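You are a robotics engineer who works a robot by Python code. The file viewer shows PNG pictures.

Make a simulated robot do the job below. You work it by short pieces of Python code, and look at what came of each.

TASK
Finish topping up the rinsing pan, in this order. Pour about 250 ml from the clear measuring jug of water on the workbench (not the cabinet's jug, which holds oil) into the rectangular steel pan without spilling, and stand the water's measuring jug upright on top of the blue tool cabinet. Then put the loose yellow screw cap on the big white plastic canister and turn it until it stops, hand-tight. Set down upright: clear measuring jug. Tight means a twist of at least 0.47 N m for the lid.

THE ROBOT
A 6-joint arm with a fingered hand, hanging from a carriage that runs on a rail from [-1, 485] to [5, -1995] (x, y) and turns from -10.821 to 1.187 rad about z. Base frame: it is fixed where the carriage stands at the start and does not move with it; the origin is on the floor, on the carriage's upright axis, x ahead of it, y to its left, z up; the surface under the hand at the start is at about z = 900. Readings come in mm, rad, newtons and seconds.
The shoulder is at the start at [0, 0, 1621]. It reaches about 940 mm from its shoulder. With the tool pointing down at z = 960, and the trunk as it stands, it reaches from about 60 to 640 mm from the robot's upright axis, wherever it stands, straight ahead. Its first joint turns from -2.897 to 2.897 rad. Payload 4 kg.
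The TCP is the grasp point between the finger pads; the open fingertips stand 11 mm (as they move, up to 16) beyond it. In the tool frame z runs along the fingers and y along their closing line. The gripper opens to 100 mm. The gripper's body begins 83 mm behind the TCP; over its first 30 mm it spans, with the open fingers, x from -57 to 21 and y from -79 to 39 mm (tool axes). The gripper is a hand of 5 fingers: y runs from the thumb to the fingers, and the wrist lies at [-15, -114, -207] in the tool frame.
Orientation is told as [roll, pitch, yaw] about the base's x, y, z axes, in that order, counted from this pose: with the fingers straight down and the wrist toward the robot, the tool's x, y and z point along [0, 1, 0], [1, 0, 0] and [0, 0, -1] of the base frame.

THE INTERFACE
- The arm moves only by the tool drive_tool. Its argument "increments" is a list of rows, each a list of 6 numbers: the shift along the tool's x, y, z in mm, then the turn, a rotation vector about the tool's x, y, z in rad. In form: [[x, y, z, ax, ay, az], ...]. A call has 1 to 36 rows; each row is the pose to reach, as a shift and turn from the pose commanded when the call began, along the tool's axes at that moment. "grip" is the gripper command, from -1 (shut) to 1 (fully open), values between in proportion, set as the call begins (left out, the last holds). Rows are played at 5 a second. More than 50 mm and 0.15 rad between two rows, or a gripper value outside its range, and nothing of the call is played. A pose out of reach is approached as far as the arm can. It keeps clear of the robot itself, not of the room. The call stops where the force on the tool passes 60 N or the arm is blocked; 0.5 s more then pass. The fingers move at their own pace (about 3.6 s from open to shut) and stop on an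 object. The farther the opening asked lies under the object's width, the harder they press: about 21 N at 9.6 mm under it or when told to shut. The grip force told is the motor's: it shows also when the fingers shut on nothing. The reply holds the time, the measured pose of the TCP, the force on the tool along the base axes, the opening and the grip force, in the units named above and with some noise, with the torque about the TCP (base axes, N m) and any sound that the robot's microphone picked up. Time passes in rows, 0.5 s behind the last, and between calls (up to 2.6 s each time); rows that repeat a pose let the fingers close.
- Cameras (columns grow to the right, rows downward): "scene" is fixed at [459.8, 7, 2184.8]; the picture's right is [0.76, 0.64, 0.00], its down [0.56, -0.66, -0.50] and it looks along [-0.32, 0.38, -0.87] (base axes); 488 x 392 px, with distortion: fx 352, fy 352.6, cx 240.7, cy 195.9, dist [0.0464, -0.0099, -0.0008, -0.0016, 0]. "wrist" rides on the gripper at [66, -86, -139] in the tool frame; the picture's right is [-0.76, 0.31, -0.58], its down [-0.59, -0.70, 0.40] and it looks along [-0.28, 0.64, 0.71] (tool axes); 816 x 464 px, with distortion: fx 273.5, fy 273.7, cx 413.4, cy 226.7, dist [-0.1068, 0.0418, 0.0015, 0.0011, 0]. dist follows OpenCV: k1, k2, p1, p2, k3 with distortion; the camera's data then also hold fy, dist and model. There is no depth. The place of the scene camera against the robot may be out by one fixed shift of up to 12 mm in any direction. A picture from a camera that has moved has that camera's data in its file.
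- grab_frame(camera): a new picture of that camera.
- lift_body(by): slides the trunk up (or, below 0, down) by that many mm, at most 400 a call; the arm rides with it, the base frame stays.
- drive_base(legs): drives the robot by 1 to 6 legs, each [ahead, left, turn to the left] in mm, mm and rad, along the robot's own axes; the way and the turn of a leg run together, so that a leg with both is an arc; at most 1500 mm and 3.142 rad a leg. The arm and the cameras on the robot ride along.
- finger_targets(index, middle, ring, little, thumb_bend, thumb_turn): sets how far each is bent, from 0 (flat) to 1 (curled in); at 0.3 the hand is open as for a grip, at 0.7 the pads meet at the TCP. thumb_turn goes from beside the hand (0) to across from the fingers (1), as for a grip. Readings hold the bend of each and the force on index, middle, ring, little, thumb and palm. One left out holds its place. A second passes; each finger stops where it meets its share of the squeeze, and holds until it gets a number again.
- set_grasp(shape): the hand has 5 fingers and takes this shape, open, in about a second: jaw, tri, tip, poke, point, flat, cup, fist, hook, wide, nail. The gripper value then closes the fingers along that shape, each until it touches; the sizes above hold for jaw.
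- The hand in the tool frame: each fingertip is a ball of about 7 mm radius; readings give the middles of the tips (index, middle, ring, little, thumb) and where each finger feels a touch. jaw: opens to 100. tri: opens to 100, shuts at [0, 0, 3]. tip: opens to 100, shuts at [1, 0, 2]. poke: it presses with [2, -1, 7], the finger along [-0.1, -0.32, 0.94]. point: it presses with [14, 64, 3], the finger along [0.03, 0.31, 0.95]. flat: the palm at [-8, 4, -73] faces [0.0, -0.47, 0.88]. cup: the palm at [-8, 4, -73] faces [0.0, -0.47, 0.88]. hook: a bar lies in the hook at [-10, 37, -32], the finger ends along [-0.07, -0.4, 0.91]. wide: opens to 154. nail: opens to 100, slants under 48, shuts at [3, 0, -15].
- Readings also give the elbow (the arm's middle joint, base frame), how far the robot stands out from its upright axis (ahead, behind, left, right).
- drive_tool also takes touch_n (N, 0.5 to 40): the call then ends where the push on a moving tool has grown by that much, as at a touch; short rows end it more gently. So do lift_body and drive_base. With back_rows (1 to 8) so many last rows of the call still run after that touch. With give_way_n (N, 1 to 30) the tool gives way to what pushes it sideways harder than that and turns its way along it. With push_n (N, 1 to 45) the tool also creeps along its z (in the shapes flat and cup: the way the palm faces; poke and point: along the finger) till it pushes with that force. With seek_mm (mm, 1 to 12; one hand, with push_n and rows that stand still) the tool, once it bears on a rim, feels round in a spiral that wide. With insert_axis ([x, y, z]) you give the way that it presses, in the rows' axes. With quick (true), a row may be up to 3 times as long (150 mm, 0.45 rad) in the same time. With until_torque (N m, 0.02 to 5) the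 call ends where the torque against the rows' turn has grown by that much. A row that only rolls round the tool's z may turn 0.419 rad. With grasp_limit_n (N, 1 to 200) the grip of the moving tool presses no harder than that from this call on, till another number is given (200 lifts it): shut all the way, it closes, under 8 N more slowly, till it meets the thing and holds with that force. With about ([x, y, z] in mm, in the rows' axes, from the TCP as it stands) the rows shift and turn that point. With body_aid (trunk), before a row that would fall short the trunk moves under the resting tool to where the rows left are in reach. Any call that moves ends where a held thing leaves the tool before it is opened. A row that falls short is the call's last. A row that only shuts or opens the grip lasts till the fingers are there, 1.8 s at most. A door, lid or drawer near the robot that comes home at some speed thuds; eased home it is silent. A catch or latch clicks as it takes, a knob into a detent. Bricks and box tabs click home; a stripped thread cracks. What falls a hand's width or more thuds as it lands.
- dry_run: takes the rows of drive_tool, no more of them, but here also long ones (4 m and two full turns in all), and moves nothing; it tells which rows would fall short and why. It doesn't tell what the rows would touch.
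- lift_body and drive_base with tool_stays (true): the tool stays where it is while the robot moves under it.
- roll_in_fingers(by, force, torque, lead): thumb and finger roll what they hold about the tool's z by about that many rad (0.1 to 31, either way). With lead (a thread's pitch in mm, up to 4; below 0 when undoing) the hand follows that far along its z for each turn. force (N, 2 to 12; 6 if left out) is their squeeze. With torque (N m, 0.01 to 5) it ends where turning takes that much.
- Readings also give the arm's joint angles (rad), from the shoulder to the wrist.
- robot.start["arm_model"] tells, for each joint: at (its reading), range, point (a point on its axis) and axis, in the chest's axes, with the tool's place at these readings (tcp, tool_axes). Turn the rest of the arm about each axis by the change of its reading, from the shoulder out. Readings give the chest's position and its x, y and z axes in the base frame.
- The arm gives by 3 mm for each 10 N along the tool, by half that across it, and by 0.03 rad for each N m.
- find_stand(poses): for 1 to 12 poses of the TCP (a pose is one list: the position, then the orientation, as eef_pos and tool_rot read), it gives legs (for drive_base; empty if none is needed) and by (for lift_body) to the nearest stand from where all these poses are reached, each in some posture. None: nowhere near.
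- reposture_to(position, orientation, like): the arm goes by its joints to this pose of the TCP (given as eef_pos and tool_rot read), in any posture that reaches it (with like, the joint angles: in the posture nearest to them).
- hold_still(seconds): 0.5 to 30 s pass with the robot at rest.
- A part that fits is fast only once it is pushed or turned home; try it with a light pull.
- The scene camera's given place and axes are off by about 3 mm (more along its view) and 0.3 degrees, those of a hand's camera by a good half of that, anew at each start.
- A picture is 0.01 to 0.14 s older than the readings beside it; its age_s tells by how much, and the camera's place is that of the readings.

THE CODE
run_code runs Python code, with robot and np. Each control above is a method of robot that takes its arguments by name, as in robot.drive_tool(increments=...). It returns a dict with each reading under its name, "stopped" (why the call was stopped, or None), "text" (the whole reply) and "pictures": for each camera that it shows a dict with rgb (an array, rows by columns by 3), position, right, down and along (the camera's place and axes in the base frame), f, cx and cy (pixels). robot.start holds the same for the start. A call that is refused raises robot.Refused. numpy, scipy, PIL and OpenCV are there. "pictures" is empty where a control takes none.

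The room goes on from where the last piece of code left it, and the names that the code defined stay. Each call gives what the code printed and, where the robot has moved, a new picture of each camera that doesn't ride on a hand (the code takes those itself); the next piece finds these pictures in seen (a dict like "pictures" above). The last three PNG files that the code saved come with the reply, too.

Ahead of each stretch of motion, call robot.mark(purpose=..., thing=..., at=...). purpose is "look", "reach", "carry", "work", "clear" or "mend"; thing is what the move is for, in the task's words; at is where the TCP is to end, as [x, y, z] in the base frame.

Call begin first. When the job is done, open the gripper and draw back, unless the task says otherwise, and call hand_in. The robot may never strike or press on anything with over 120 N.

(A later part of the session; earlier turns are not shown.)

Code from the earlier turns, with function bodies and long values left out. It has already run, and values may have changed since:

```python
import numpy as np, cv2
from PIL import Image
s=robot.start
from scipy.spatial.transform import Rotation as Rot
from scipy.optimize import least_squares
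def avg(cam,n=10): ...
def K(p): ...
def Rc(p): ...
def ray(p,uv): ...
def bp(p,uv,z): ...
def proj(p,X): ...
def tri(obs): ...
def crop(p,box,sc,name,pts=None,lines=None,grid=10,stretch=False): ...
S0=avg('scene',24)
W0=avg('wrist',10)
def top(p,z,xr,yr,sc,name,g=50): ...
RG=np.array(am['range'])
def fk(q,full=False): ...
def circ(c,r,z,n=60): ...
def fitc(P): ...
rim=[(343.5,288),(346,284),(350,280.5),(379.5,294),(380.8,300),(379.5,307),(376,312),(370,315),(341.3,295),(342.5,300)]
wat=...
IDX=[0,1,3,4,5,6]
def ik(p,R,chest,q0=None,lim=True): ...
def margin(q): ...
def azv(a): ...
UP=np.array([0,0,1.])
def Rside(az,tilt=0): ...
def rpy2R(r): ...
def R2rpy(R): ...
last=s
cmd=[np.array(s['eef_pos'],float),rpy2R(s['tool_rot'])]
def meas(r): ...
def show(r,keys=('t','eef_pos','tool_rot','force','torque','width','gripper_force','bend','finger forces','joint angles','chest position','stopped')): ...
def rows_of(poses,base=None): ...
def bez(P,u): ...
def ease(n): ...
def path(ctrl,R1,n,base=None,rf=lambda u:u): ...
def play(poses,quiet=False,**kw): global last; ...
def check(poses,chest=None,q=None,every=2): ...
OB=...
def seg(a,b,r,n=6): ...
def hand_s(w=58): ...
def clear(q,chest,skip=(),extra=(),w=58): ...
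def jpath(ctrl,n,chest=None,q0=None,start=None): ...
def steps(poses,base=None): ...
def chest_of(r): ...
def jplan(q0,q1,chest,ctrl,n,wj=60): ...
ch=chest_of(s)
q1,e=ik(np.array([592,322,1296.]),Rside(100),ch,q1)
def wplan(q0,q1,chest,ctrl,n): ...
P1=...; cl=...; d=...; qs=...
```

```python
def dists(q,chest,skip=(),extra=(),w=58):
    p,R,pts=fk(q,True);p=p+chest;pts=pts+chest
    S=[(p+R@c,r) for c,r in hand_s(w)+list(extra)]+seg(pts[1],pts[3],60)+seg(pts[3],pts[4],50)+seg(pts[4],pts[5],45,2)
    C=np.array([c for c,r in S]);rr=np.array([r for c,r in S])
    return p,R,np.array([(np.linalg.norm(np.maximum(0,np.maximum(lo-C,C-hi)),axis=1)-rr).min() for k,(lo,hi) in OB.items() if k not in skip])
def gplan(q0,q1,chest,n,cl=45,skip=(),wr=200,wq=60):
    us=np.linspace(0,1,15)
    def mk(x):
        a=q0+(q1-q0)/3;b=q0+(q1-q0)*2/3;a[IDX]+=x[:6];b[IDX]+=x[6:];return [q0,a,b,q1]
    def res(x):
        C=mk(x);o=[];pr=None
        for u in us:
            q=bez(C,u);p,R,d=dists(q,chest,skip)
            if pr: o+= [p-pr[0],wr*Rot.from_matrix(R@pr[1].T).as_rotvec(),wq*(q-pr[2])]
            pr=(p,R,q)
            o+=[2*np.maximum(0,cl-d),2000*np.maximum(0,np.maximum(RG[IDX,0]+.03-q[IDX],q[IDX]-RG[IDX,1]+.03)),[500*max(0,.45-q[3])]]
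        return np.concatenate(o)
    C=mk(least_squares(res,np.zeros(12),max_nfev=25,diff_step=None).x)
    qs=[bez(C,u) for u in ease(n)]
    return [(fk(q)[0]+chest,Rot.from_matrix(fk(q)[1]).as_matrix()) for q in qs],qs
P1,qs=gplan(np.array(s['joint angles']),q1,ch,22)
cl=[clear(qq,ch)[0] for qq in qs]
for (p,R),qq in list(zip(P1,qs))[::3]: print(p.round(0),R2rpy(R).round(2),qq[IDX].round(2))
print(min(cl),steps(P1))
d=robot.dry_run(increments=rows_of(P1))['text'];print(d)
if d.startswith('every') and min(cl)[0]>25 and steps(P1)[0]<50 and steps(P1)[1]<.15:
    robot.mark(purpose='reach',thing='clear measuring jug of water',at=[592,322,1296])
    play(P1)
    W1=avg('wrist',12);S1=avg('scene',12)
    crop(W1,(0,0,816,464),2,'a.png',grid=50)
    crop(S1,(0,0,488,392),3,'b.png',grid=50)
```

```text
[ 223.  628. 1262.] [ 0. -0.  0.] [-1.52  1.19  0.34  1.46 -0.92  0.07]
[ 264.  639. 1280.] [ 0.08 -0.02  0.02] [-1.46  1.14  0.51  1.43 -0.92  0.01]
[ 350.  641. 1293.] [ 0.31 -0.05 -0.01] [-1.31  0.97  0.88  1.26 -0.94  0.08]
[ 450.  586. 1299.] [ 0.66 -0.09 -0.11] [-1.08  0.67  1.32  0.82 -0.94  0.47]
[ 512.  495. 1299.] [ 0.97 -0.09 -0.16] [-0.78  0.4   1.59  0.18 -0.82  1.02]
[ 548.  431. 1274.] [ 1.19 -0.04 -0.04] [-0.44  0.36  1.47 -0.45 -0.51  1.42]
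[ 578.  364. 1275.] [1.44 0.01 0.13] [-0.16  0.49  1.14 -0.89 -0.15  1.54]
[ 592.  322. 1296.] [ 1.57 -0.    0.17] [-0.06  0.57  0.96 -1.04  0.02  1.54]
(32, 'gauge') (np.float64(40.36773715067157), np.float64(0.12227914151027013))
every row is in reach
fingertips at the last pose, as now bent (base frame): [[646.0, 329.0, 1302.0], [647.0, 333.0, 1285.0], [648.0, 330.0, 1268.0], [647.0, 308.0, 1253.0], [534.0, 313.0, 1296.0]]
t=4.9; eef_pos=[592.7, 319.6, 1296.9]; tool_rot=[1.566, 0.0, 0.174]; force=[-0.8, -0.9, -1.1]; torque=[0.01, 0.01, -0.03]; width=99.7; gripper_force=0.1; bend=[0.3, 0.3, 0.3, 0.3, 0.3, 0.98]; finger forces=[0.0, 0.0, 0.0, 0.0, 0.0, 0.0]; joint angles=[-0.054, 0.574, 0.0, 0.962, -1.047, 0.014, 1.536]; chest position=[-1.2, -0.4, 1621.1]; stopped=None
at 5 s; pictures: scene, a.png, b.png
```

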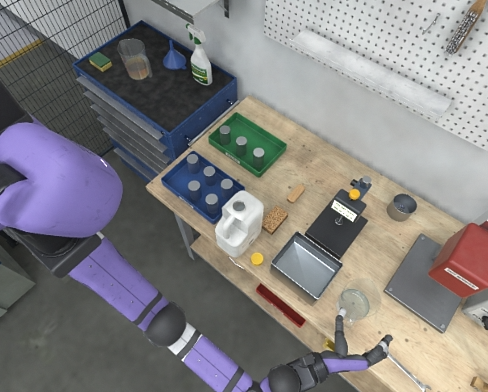

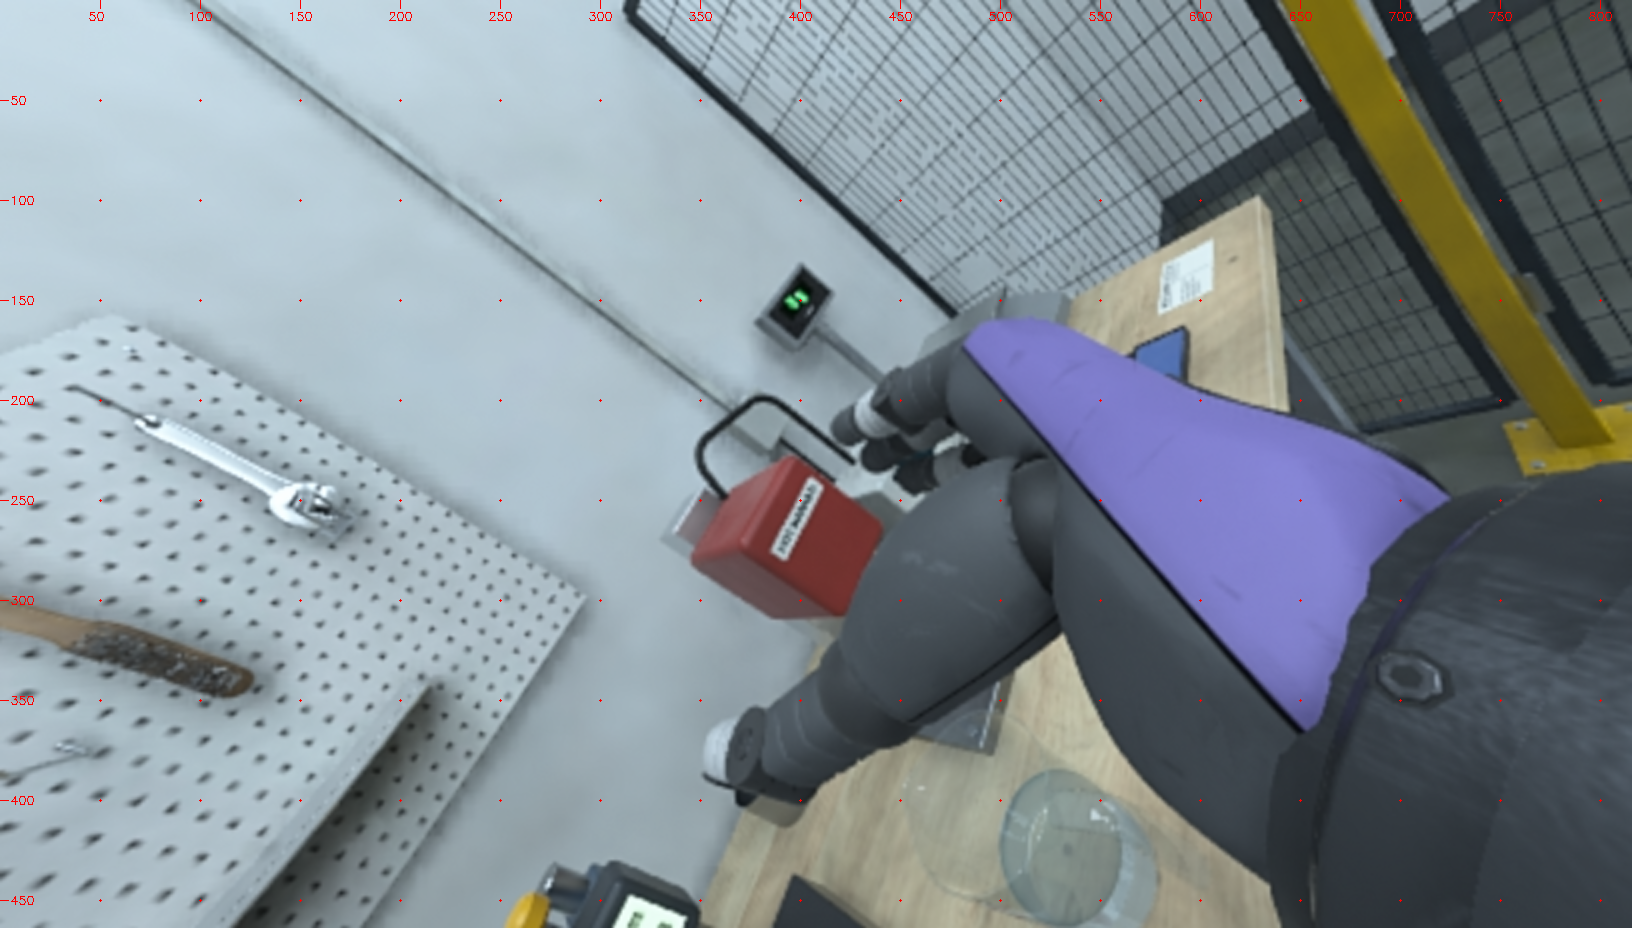

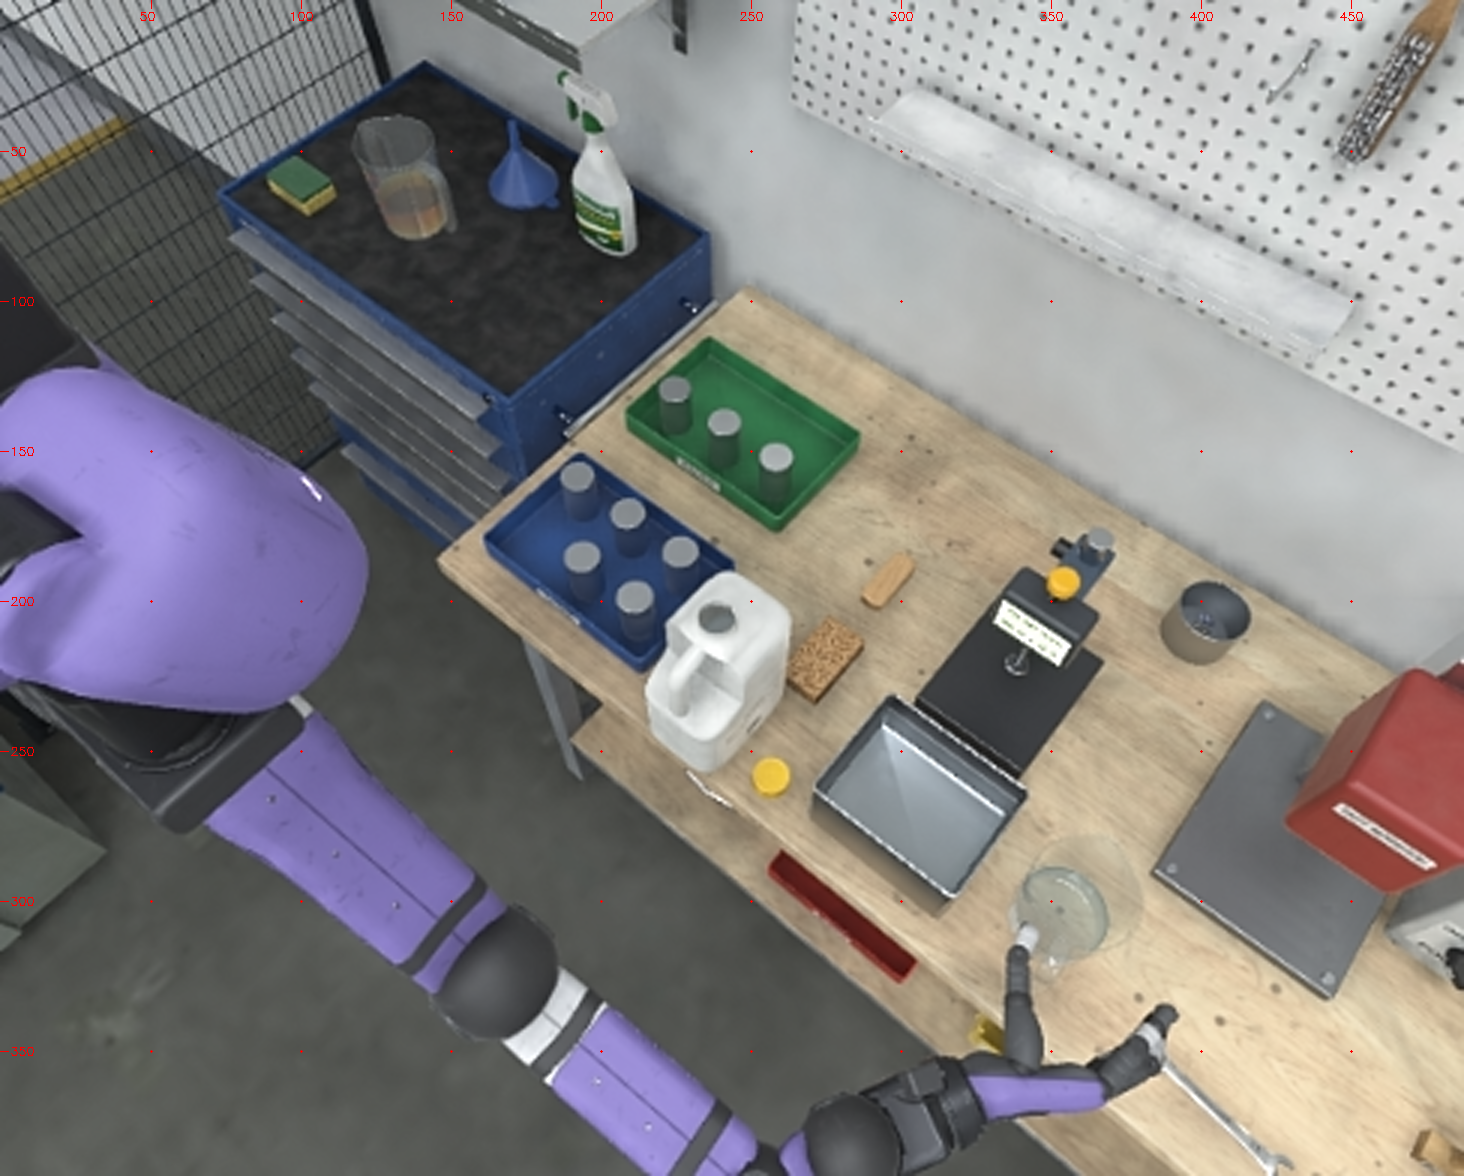

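```python
def toolcam(p,r):
    pt,Rt=meas(r);W=dict(p);W['position']=Rt.T@(p['position']-pt)
    for k in('right','down','along'):W[k]=Rt.T@p[k]
    return W
def toolview(p,r,x,name,yr=(-110,110),zr=(-150,80),gain=1.3):
    Wt=toolcam(p,r)
    ys=np.arange(yr[0],yr[1],.2);zs=np.arange(zr[1],zr[0],-.2);Y,Z=np.meshgrid(ys,zs)
    uv=proj(Wt,np.c_[np.full(Y.size,x),Y.ravel(),Z.ravel()]).reshape(*Y.shape,2).astype(np.float32)
    im=np.clip(cv2.remap(p['f32'],uv[...,0],uv[...,1],cv2.INTER_CUBIC)*gain,0,255).astype(np.uint8)
    for y in range(yr[0]//20*20+20,yr[1],20):
        cv2.putText(im,str(y),((y-yr[0])*5-10,12),0,.4,(255,0,0))
        for z in range(zr[0]//20*20+20,zr[1],20): cv2.circle(im,((y-yr[0])*5,(zr[1]-z)*5),2,(255,0,0),-1);cv2.putText(im,str(z),(0,(zr[1]-z)*5),0,.4,(255,0,0))
    Image.fromarray(im).save(name)
r1=last
toolview(S1,r1,5,'a.png')
crop(W1,(435,335,600,464),8,'b.png',stretch=(85,175))
print(last['text'])
```

```text
t: 4.9
eef_pos: [592.7, 319.6, 1296.9]
tool_rot: [1.566, 0.0, 0.174]
force: [-0.8, -0.9, -1.1]
torque: [0.01, 0.01, -0.03]
width: 99.7
gripper_force: 0.1
shape: jaw
bend: [0.3, 0.3, 0.3, 0.3, 0.3, 0.98]
finger forces: [0.0, 0.0, 0.0, 0.0, 0.0, 0.0]
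fingertips: [[5.8, 54.7, -0.2], [-10.8, 56.6, 4.1], [-27.2, 56.9, -0.1], [-43.2, 53.1, -21.5], [0.0, -57.5, 4.0]]
joint angles: [-0.054, 0.574, 0.0, 0.962, -1.047, 0.014, 1.536]
elbow: [232.9, 10.6, 1331.0]
joints allow a turn about the tool's z of: [1.396, -0.349]
trunk travel left (down, up): [-574.0, 26.0]
robot x, y, heading: [1.5, 1.4, 0.0]
stands out: [669.0, 94.0, 341.0, 94.0]
chest position: [-1.2, -0.4, 1621.1]
chest axes: [[1.0, 0.0, 0.0], [0.0, 1.0, 0.0], [0.0, 0.0, 1.0]]
at 5 s; pictures: a.png, b.png
```

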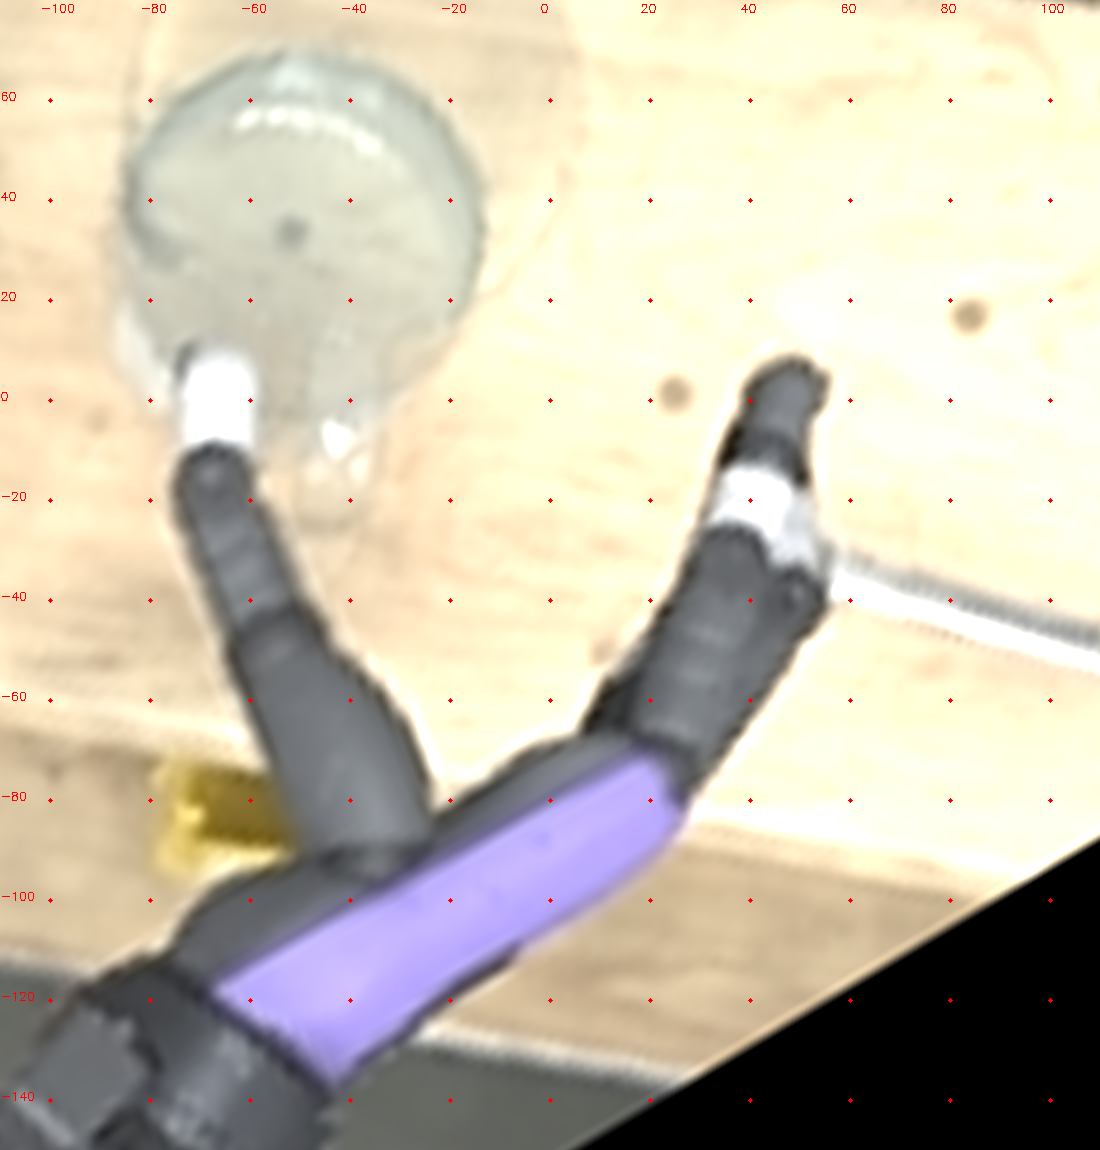

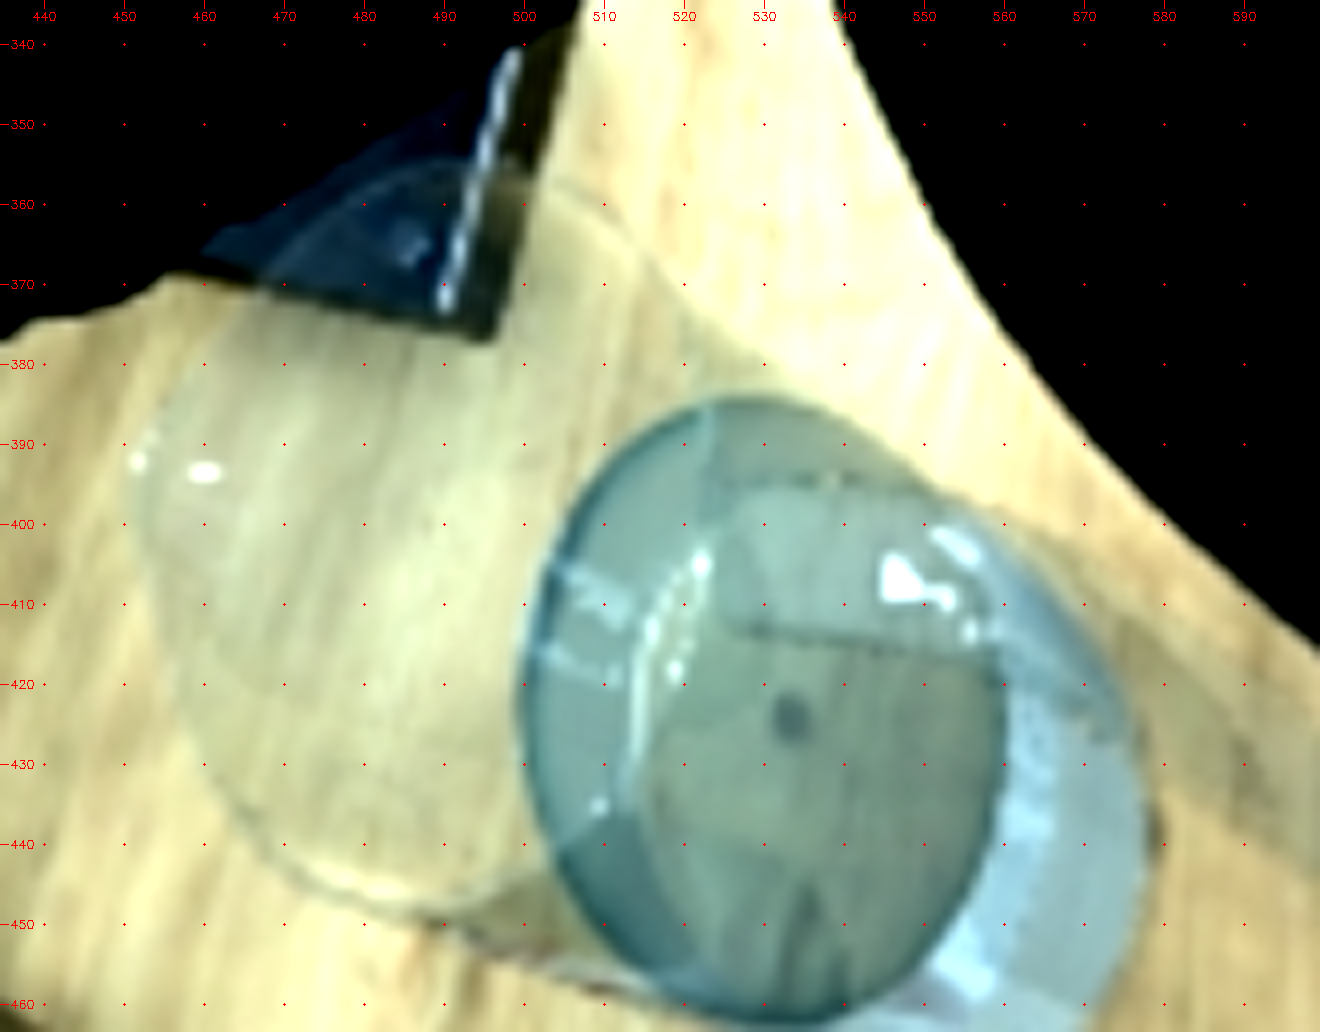

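```python
def lift(by,**kw):
    global last
    z0=last['chest position'][2]
    r=robot.lift_body(by=by,**kw);last=r
    if not kw.get('tool_stays'): cmd[0]=cmd[0]+[0,0,r['chest position'][2]-z0]
    show(r);return r
robot.mark(purpose='reach',thing='clear measuring jug of water',at=[592,320,997])
r2=lift(-300)
W2=avg('wrist',16);S2=avg('scene',12)
crop(W2,(0,0,816,464),2,'a.png',grid=50)
def vview(p,az,el,f,size,name,stretch=None,lines=None):
    a=azv(az)*np.cos(np.radians(el))+UP*np.sin(np.radians(el));r=np.cross(a,UP);r/=np.linalg.norm(r);d=np.cross(a,r)
    V=dict(position=p['position'],right=r,down=d,along=a,f=f,fy=f,cx=size[0]/2,cy=size[1]/2,dist=np.zeros(5))
    U,Vv=np.meshgrid(np.arange(size[0]),np.arange(size[1]))
    D=np.c_[(U.ravel()-V['cx'])/f,(Vv.ravel()-V['cy'])/f,np.ones(U.size)]@np.array([r,d,a])
    uv=proj(p,p['position']+D*100).reshape(*U.shape,2).astype(np.float32)
    V['f32']=cv2.remap(p['f32'],uv[...,0],uv[...,1],cv2.INTER_CUBIC)
    crop(V,(0,0,size[0],size[1]),1,name,grid=100,stretch=stretch,lines=None if lines is None else [proj(V,l) for l in lines]);return V
V2=vview(W2,78,-15,1500,(1300,1100),'b.png',stretch=(30,200))
```

```text
t=8.9; eef_pos=[592.1, 319.6, 996.8]; tool_rot=[1.573, 0.004, 0.175]; force=[0.0, 0.1, -0.4]; torque=[0.02, -0.06, 0.0]; width=99.7; gripper_force=0.0; bend=[0.3, 0.3, 0.3, 0.3, 0.3, 0.98]; finger forces=[0.0, 0.0, 0.0, 0.0, 0.0, 0.0]; joint angles=[-0.054, 0.571, 0.0, 0.967, -1.045, 0.017, 1.545]; chest position=[1.0, -0.6, 1320.1]; stopped=None
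at 9 s; pictures: scene, a.png, b.png
```

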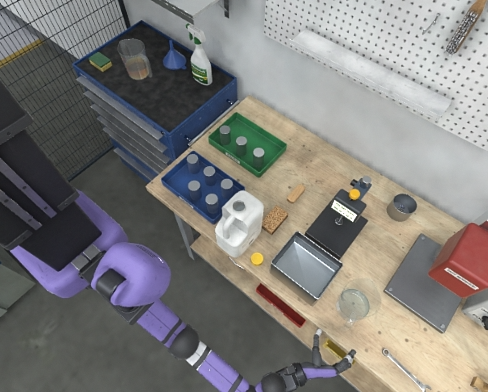

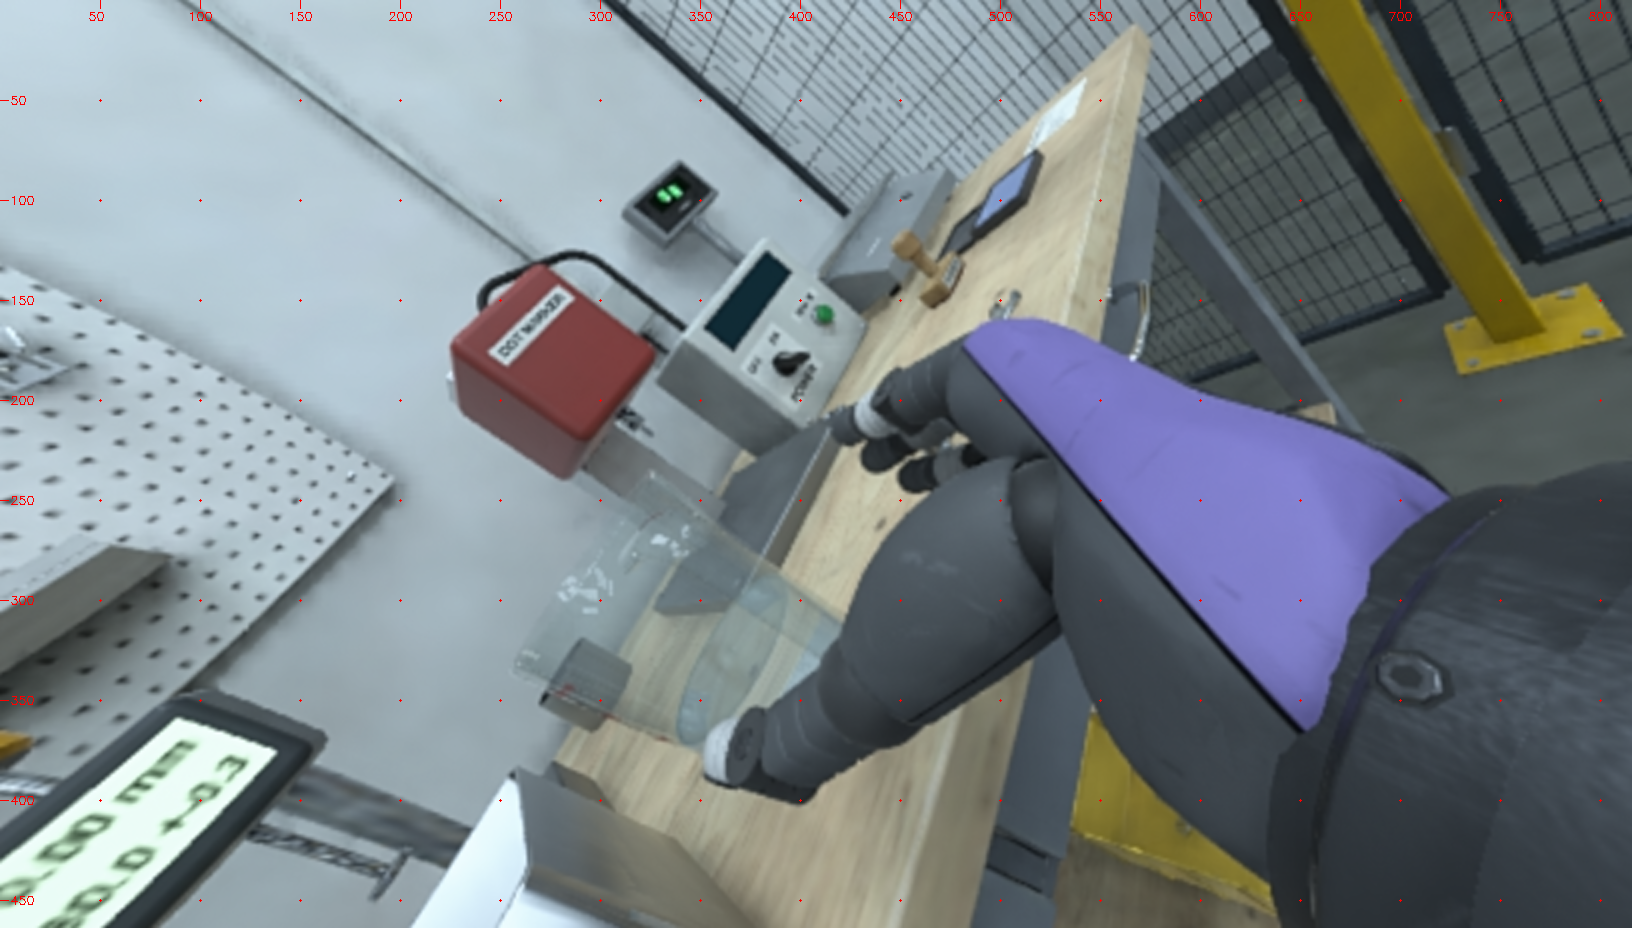

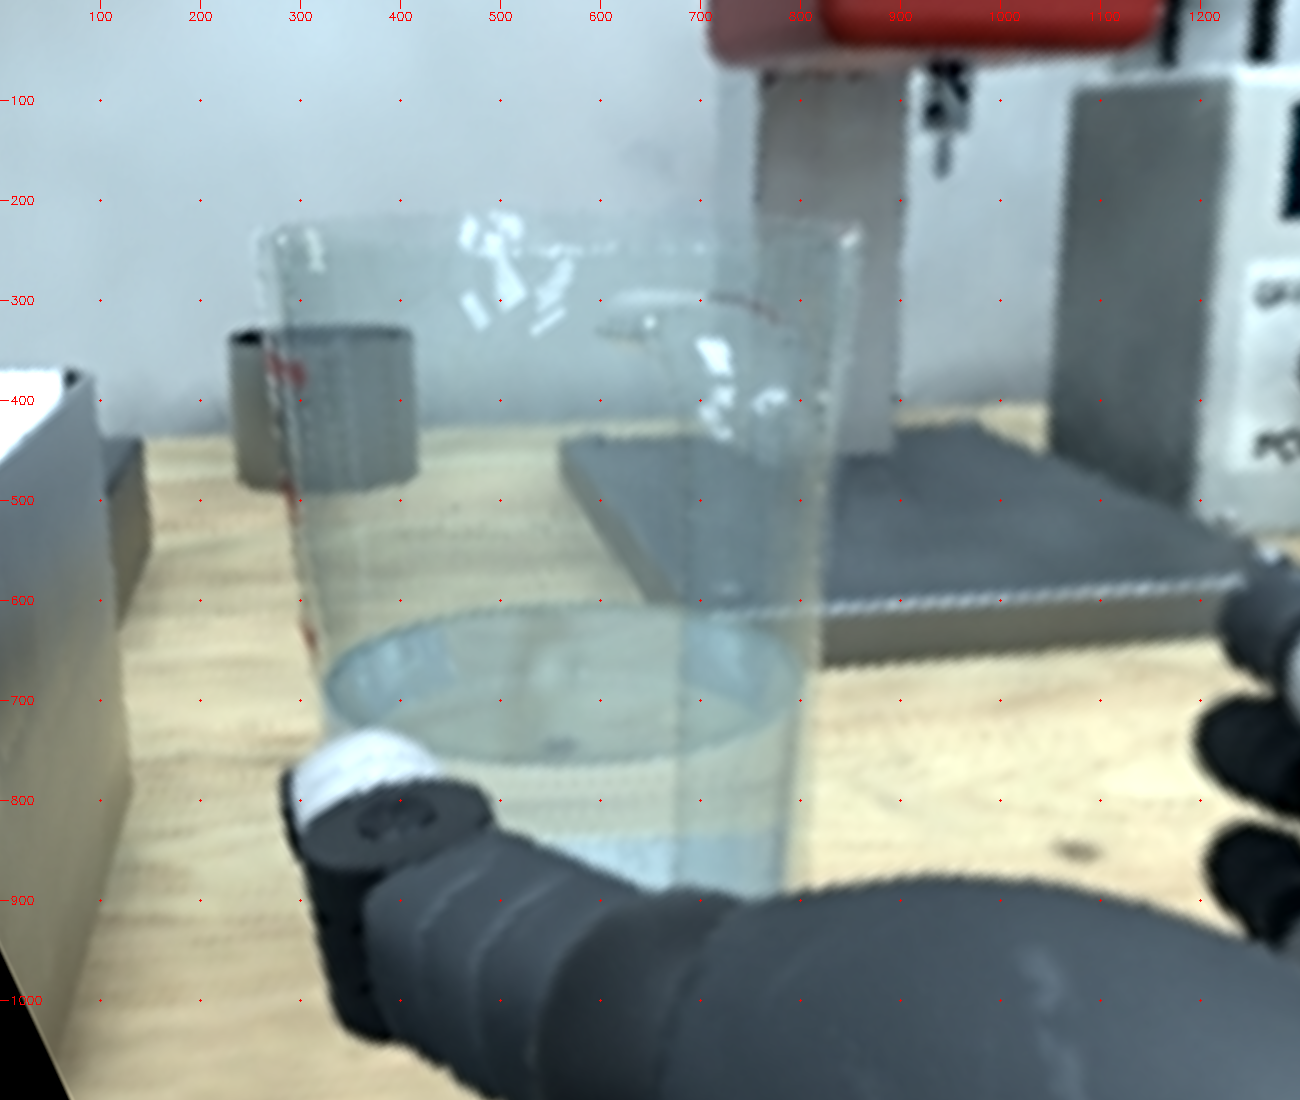

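```python
def v2w(V,p,uv): return proj(p,p['position']+ray(V,uv)*100)
def pert(p,dp,dr):
    q=dict(p);M=Rot.from_rotvec(dr).as_matrix();q['position']=p['position']+dp
    for k in('right','down','along'):q[k]=M@p[k]
    return q
k2=bp(V2,(1076,851),900);print(k2,proj(S0,k2-[10,0,0]))
def blob(p,uv,r=3):
    u,v=int(round(uv[0])),int(round(uv[1]));g=p['f32'][v-r:v+r+1,u-r:u+r+1].mean(2);w=np.maximum(0,np.median(g)-g-3);Y,X=np.mgrid[v-r:v+r+1,u-r:u+r+1];return (w*X).sum()/w.sum(),(w*Y).sum()/w.sum()
print(blob(S0,(406.7,340.3)),blob(S0,(379,332)),blob(S0,(425,329.5)))
vv=lambda uv:tuple(v2w(V2,W2,uv)[0])
tracks=[{'S':(289,186.8),0:(163.3,365.2),'b':1},{'S':(306.6,223.4),0:(292.2,299.5),'b':1},{'S':(296.7,231.3),0:(369,318)},{'S':(341.5,263.5),0:(408,229),2:vv((85,372))},
{'S':(366.3,178.8),0:(326.5,102.5)},{'S':(305.3,232.5),0:(334,298)},{'S':(340,257),0:(371,233),2:vv((143,441)) if 0 else None},
{'S':(352.7,303.0),1:(533.3,424.3),2:vv((560,745)),'b':1},{'S':(384.5,290),1:(490,373),2:vv((690,617))},{'S':(390.2,289),1:(485.7,365),2:vv((730,592))},{'S':blob(S0,(379,332)),2:vv((1076,851)),'b':1}]
tracks=[{k:v for k,v in t.items() if v is not None} for t in tracks]
views={0:(W0,s),1:(W1,r1),2:(W2,r2)}
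circs={'rim':{'S':rim,1:[(468,369),(478,358.5),(490,354.3),(504,357),(515,365.5),(521.5,379),(523.5,390),(495,447.5),(486,449.3),(474,446),(464,436),(457,422)],2:[vv(a) for a in[(864,232),(700,250),(560,252),(780,217)]]},
'wat':{'S':wat,1:[(499.2,422),(502,406),(510,391.5),(520,385),(530,383.8),(542,388),(560.5,425),(558,441),(551,455),(535,462.7),(520,460),(509,450),(502,437)],2:[vv(a) for a in[(322,690),(360,645),(450,613),(600,603),(750,625),(800,665),(770,722),(660,757),(550,765),(460,760)]]}}
def cams(x):
    C={'S':pert(S0,x[:3],x[3:6])}
    for i,(k,(p,r)) in enumerate(views.items()):
        Rt=meas(r)[1];o=12+6*i
        C[k]=pert(p,Rt@x[6:9]+x[o:o+3],Rt@x[9:12]+x[o+3:o+6])
    return C
def ba():
    n0=12+6*len(views);C=cams(np.zeros(n0))
    X0=[tri([(C[k],v) for k,v in t.items() if k!='b'])[0] for t in tracks]
    x0=np.r_[np.zeros(n0),900,577,478,1042,59,577,478,952,51,np.ravel(X0)]
    def res(x):
        C=cams(x);o=[x[:3]/7,x[3:6]/.004,x[6:9]/1.5,x[9:12]/.0025,(x[12:n0].reshape(-1,6)/[.5,.5,.5,.002,.002,.002]).ravel(),[(x[n0]-900)/4]]
        for i,t in enumerate(tracks):
            X=x[n0+9+3*i:n0+12+3*i]
            for k,v in t.items(): o.append([(X[2]-x[n0])/.2] if k=='b' else (proj(C[k],X)[0]-v)/(.4 if 'b' in t else .8))
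        for j,nm in enumerate(('rim','wat')):
            c=x[n0+1+4*j:n0+5+4*j]
            for k,uv in circs[nm].items():
                L=proj(C[k],circ(c[:2],c[3],c[2],181));uv=np.array(uv);A=L[:-1];B=L[1:]
                i=np.argmin(np.linalg.norm((A+B)[None]/2-uv[:,None],axis=2),1);t=B[i]-A[i];t/=np.linalg.norm(t,axis=1,keepdims=True);e=uv-A[i]
                o.append((t[:,0]*e[:,1]-t[:,1]*e[:,0])/.7)
        o.append((x[n0+1:n0+3]-x[n0+5:n0+7])/.3)
        return np.concatenate(o)
    r=least_squares(res,x0,loss='soft_l1',x_scale='jac',max_nfev=40);return r,n0
rb,n0=ba();xb=rb.x;CC=cams(xb)
print(xb[:12],xb[12:n0],'bench',xb[n0],xb[n0+1:n0+9],np.sqrt(np.mean(rb.fun**2)),np.abs(rb.fun).max());print(xb[n0+9:].reshape(-1,3))
```

```text
[700.254 466.122 900.   ] [[378.994 333.406]]
(np.float64(406.32587133265434), np.float64(339.88941833075245)) (np.float64(379.1094929966154), np.float64(332.2080139651362)) (np.float64(424.8191453879929), np.float64(329.0546257732439))
[ 7.548 -4.527  1.654 -0.001  0.    -0.004 -2.154 -0.102  0.657  0.001 -0.002  0.001] [ 0.005 -0.061  0.017 -0.001 -0.    -0.    -0.068  0.084  0.086  0.001  0.002  0.001  0.036 -0.003 -0.171 -0.002 -0.001 -0.   ] bench 906.0636637012728 [ 578.078  471.402 1043.131   59.847  578.115  471.496  949.477   51.567] 2.834746033797195 29.111218472455818
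[[ 121.567  734.686  906.067]
 [ 275.934  642.497  906.052]
 [ 281.693  539.818 1008.752]
 [ 474.115  540.941 1007.616]
 [ 378.594  756.214 1198.985]
 [ 302.569  588.389  944.763]
 [ 455.746  587.75   947.716]
 [ 579.973  491.619  906.147]
 [ 638.457  597.094  919.035]
 [ 653.031  611.791  921.232]
 [ 691.178  452.306  906.   ]]
at 9 s; pictures: none, as the robot has not moved
```

```python
def resid():
    for i,t in enumerate(tracks):
        X=xb[n0+9+3*i:n0+12+3*i];print(i,X.round(1),{k:(proj(CC[k],X)[0]-v).round(1) for k,v in t.items() if k!='b'})
resid()
crop(W2,(245,220,435,385),7,'a.png',stretch=(70,200))
```

```text
0 [121.6 734.7 906.1] {'S': array([-0. ,  0.1]), 0: array([-0., -0.])}
1 [275.9 642.5 906.1] {'S': array([ 0. , -0.4]), 0: array([ 0.1, -0. ])}
2 [ 281.7  539.8 1008.8] {'S': array([-0.3, -0. ]), 0: array([-0. , -0.1])}
3 [ 474.1  540.9 1007.6] {'S': array([0.6, 0.5]), 0: array([-0. , -0.1]), 2: array([-0.1,  0.2])}
4 [ 378.6  756.2 1199. ] {'S': array([-0.1,  0.1]), 0: array([-0., -0.])}
5 [302.6 588.4 944.8] {'S': array([ 0.7, -0. ]), 0: array([0. , 0.2])}
6 [455.7 587.7 947.7] {'S': array([ 0.5, -0.1]), 0: array([0. , 0.3])}
7 [580.  491.6 906.1] {'S': array([ 0.8, -0.7]), 1: array([ 0. , -0.2]), 2: array([11.6,  6.1])}
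8 [638.5 597.1 919. ] {'S': array([-0.3, -0.7]), 1: array([-0.3,  0.8]), 2: array([ 0.5, -1.6])}
9 [653.  611.8 921.2] {'S': array([-0.1, -0.4]), 1: array([0. , 0.2]), 2: array([ 0.1, -0.3])}
10 [691.2 452.3 906. ] {'S': array([-2.8,  0.9]), 2: array([-1.3, -0.2])}
at 9 s; pictures: a.png
```

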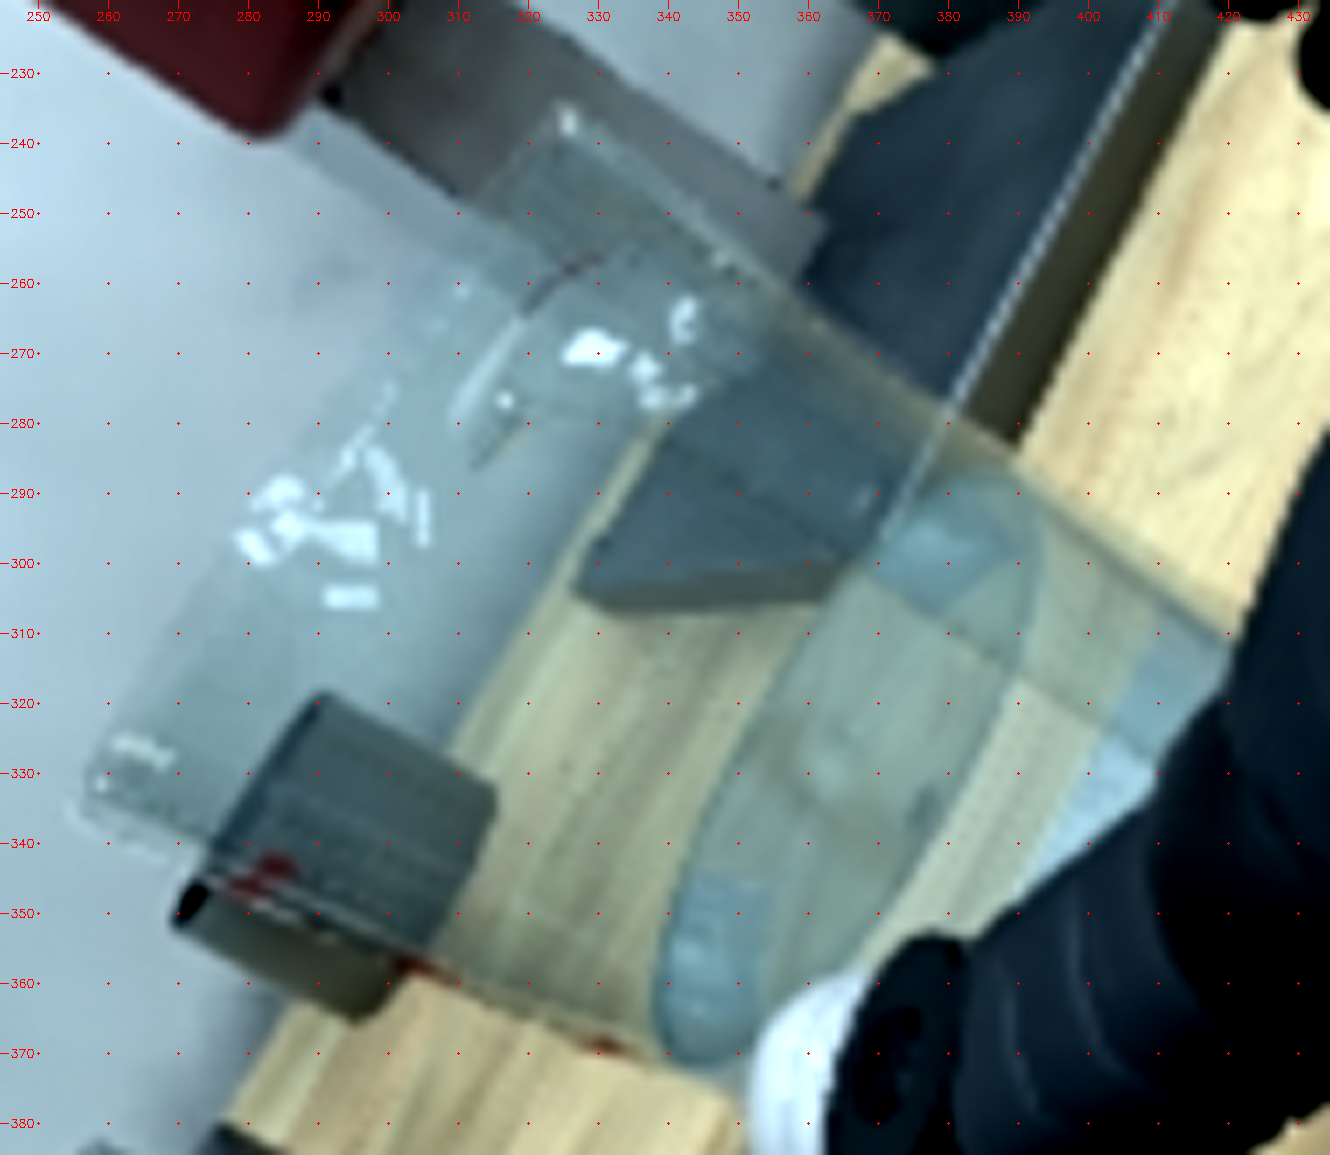

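```python
C0={'S':pert(S0,np.array([9,-3,0]),np.zeros(3)),0:W0,1:W1,2:W2}
for i in (7,8,9,10):
    t=tracks[i];print(i,tri([(C0[k],v) for k,v in t.items() if k!='b']),{k:bp(C0[k],v,900).round(1) for k,v in t.items() if k!='b'})
top(W2,900,(480,900),(330,680),2.5,'a.png');top(C0['S'],900,(480,900),(330,680),2.5,'b.png');top(W1,900,(480,900),(330,680),2.5,'c.png')
```

```text
7 (array([577.933, 478.884, 931.427]), [2.6694588266082553, 3.3652060825072607, 1.0426853309569046]) {'S': array([579.2, 493.2, 900. ]), 1: array([582.6, 497.7, 900. ]), 2: array([589.3, 557.2, 900. ])}
8 (array([639.448, 597.334, 922.118]), [0.013021965558833717, 2.9186661856894327, 2.913483816872212]) {'S': array([642.4, 607.7, 900. ]), 1: array([647.8, 618.3, 900. ]), 2: array([653. , 665.8, 900. ])}
9 (array([653.721, 611.827, 924.955]), [1.1843371640812792, 1.794459023753194, 0.6144871384105547]) {'S': array([656.3, 624.3, 900. ]), 1: array([662.3, 636.4, 900. ]), 2: array([675.2, 693.2, 900. ])}
10 (array([698.683, 465.913, 900.448]), [1.279610968408822, 1.2796109684090085]) {'S': array([697.7, 466.7, 900. ]), 2: array([700.2, 466. , 900. ])}
at 9 s; pictures: a.png, b.png, c.png
```

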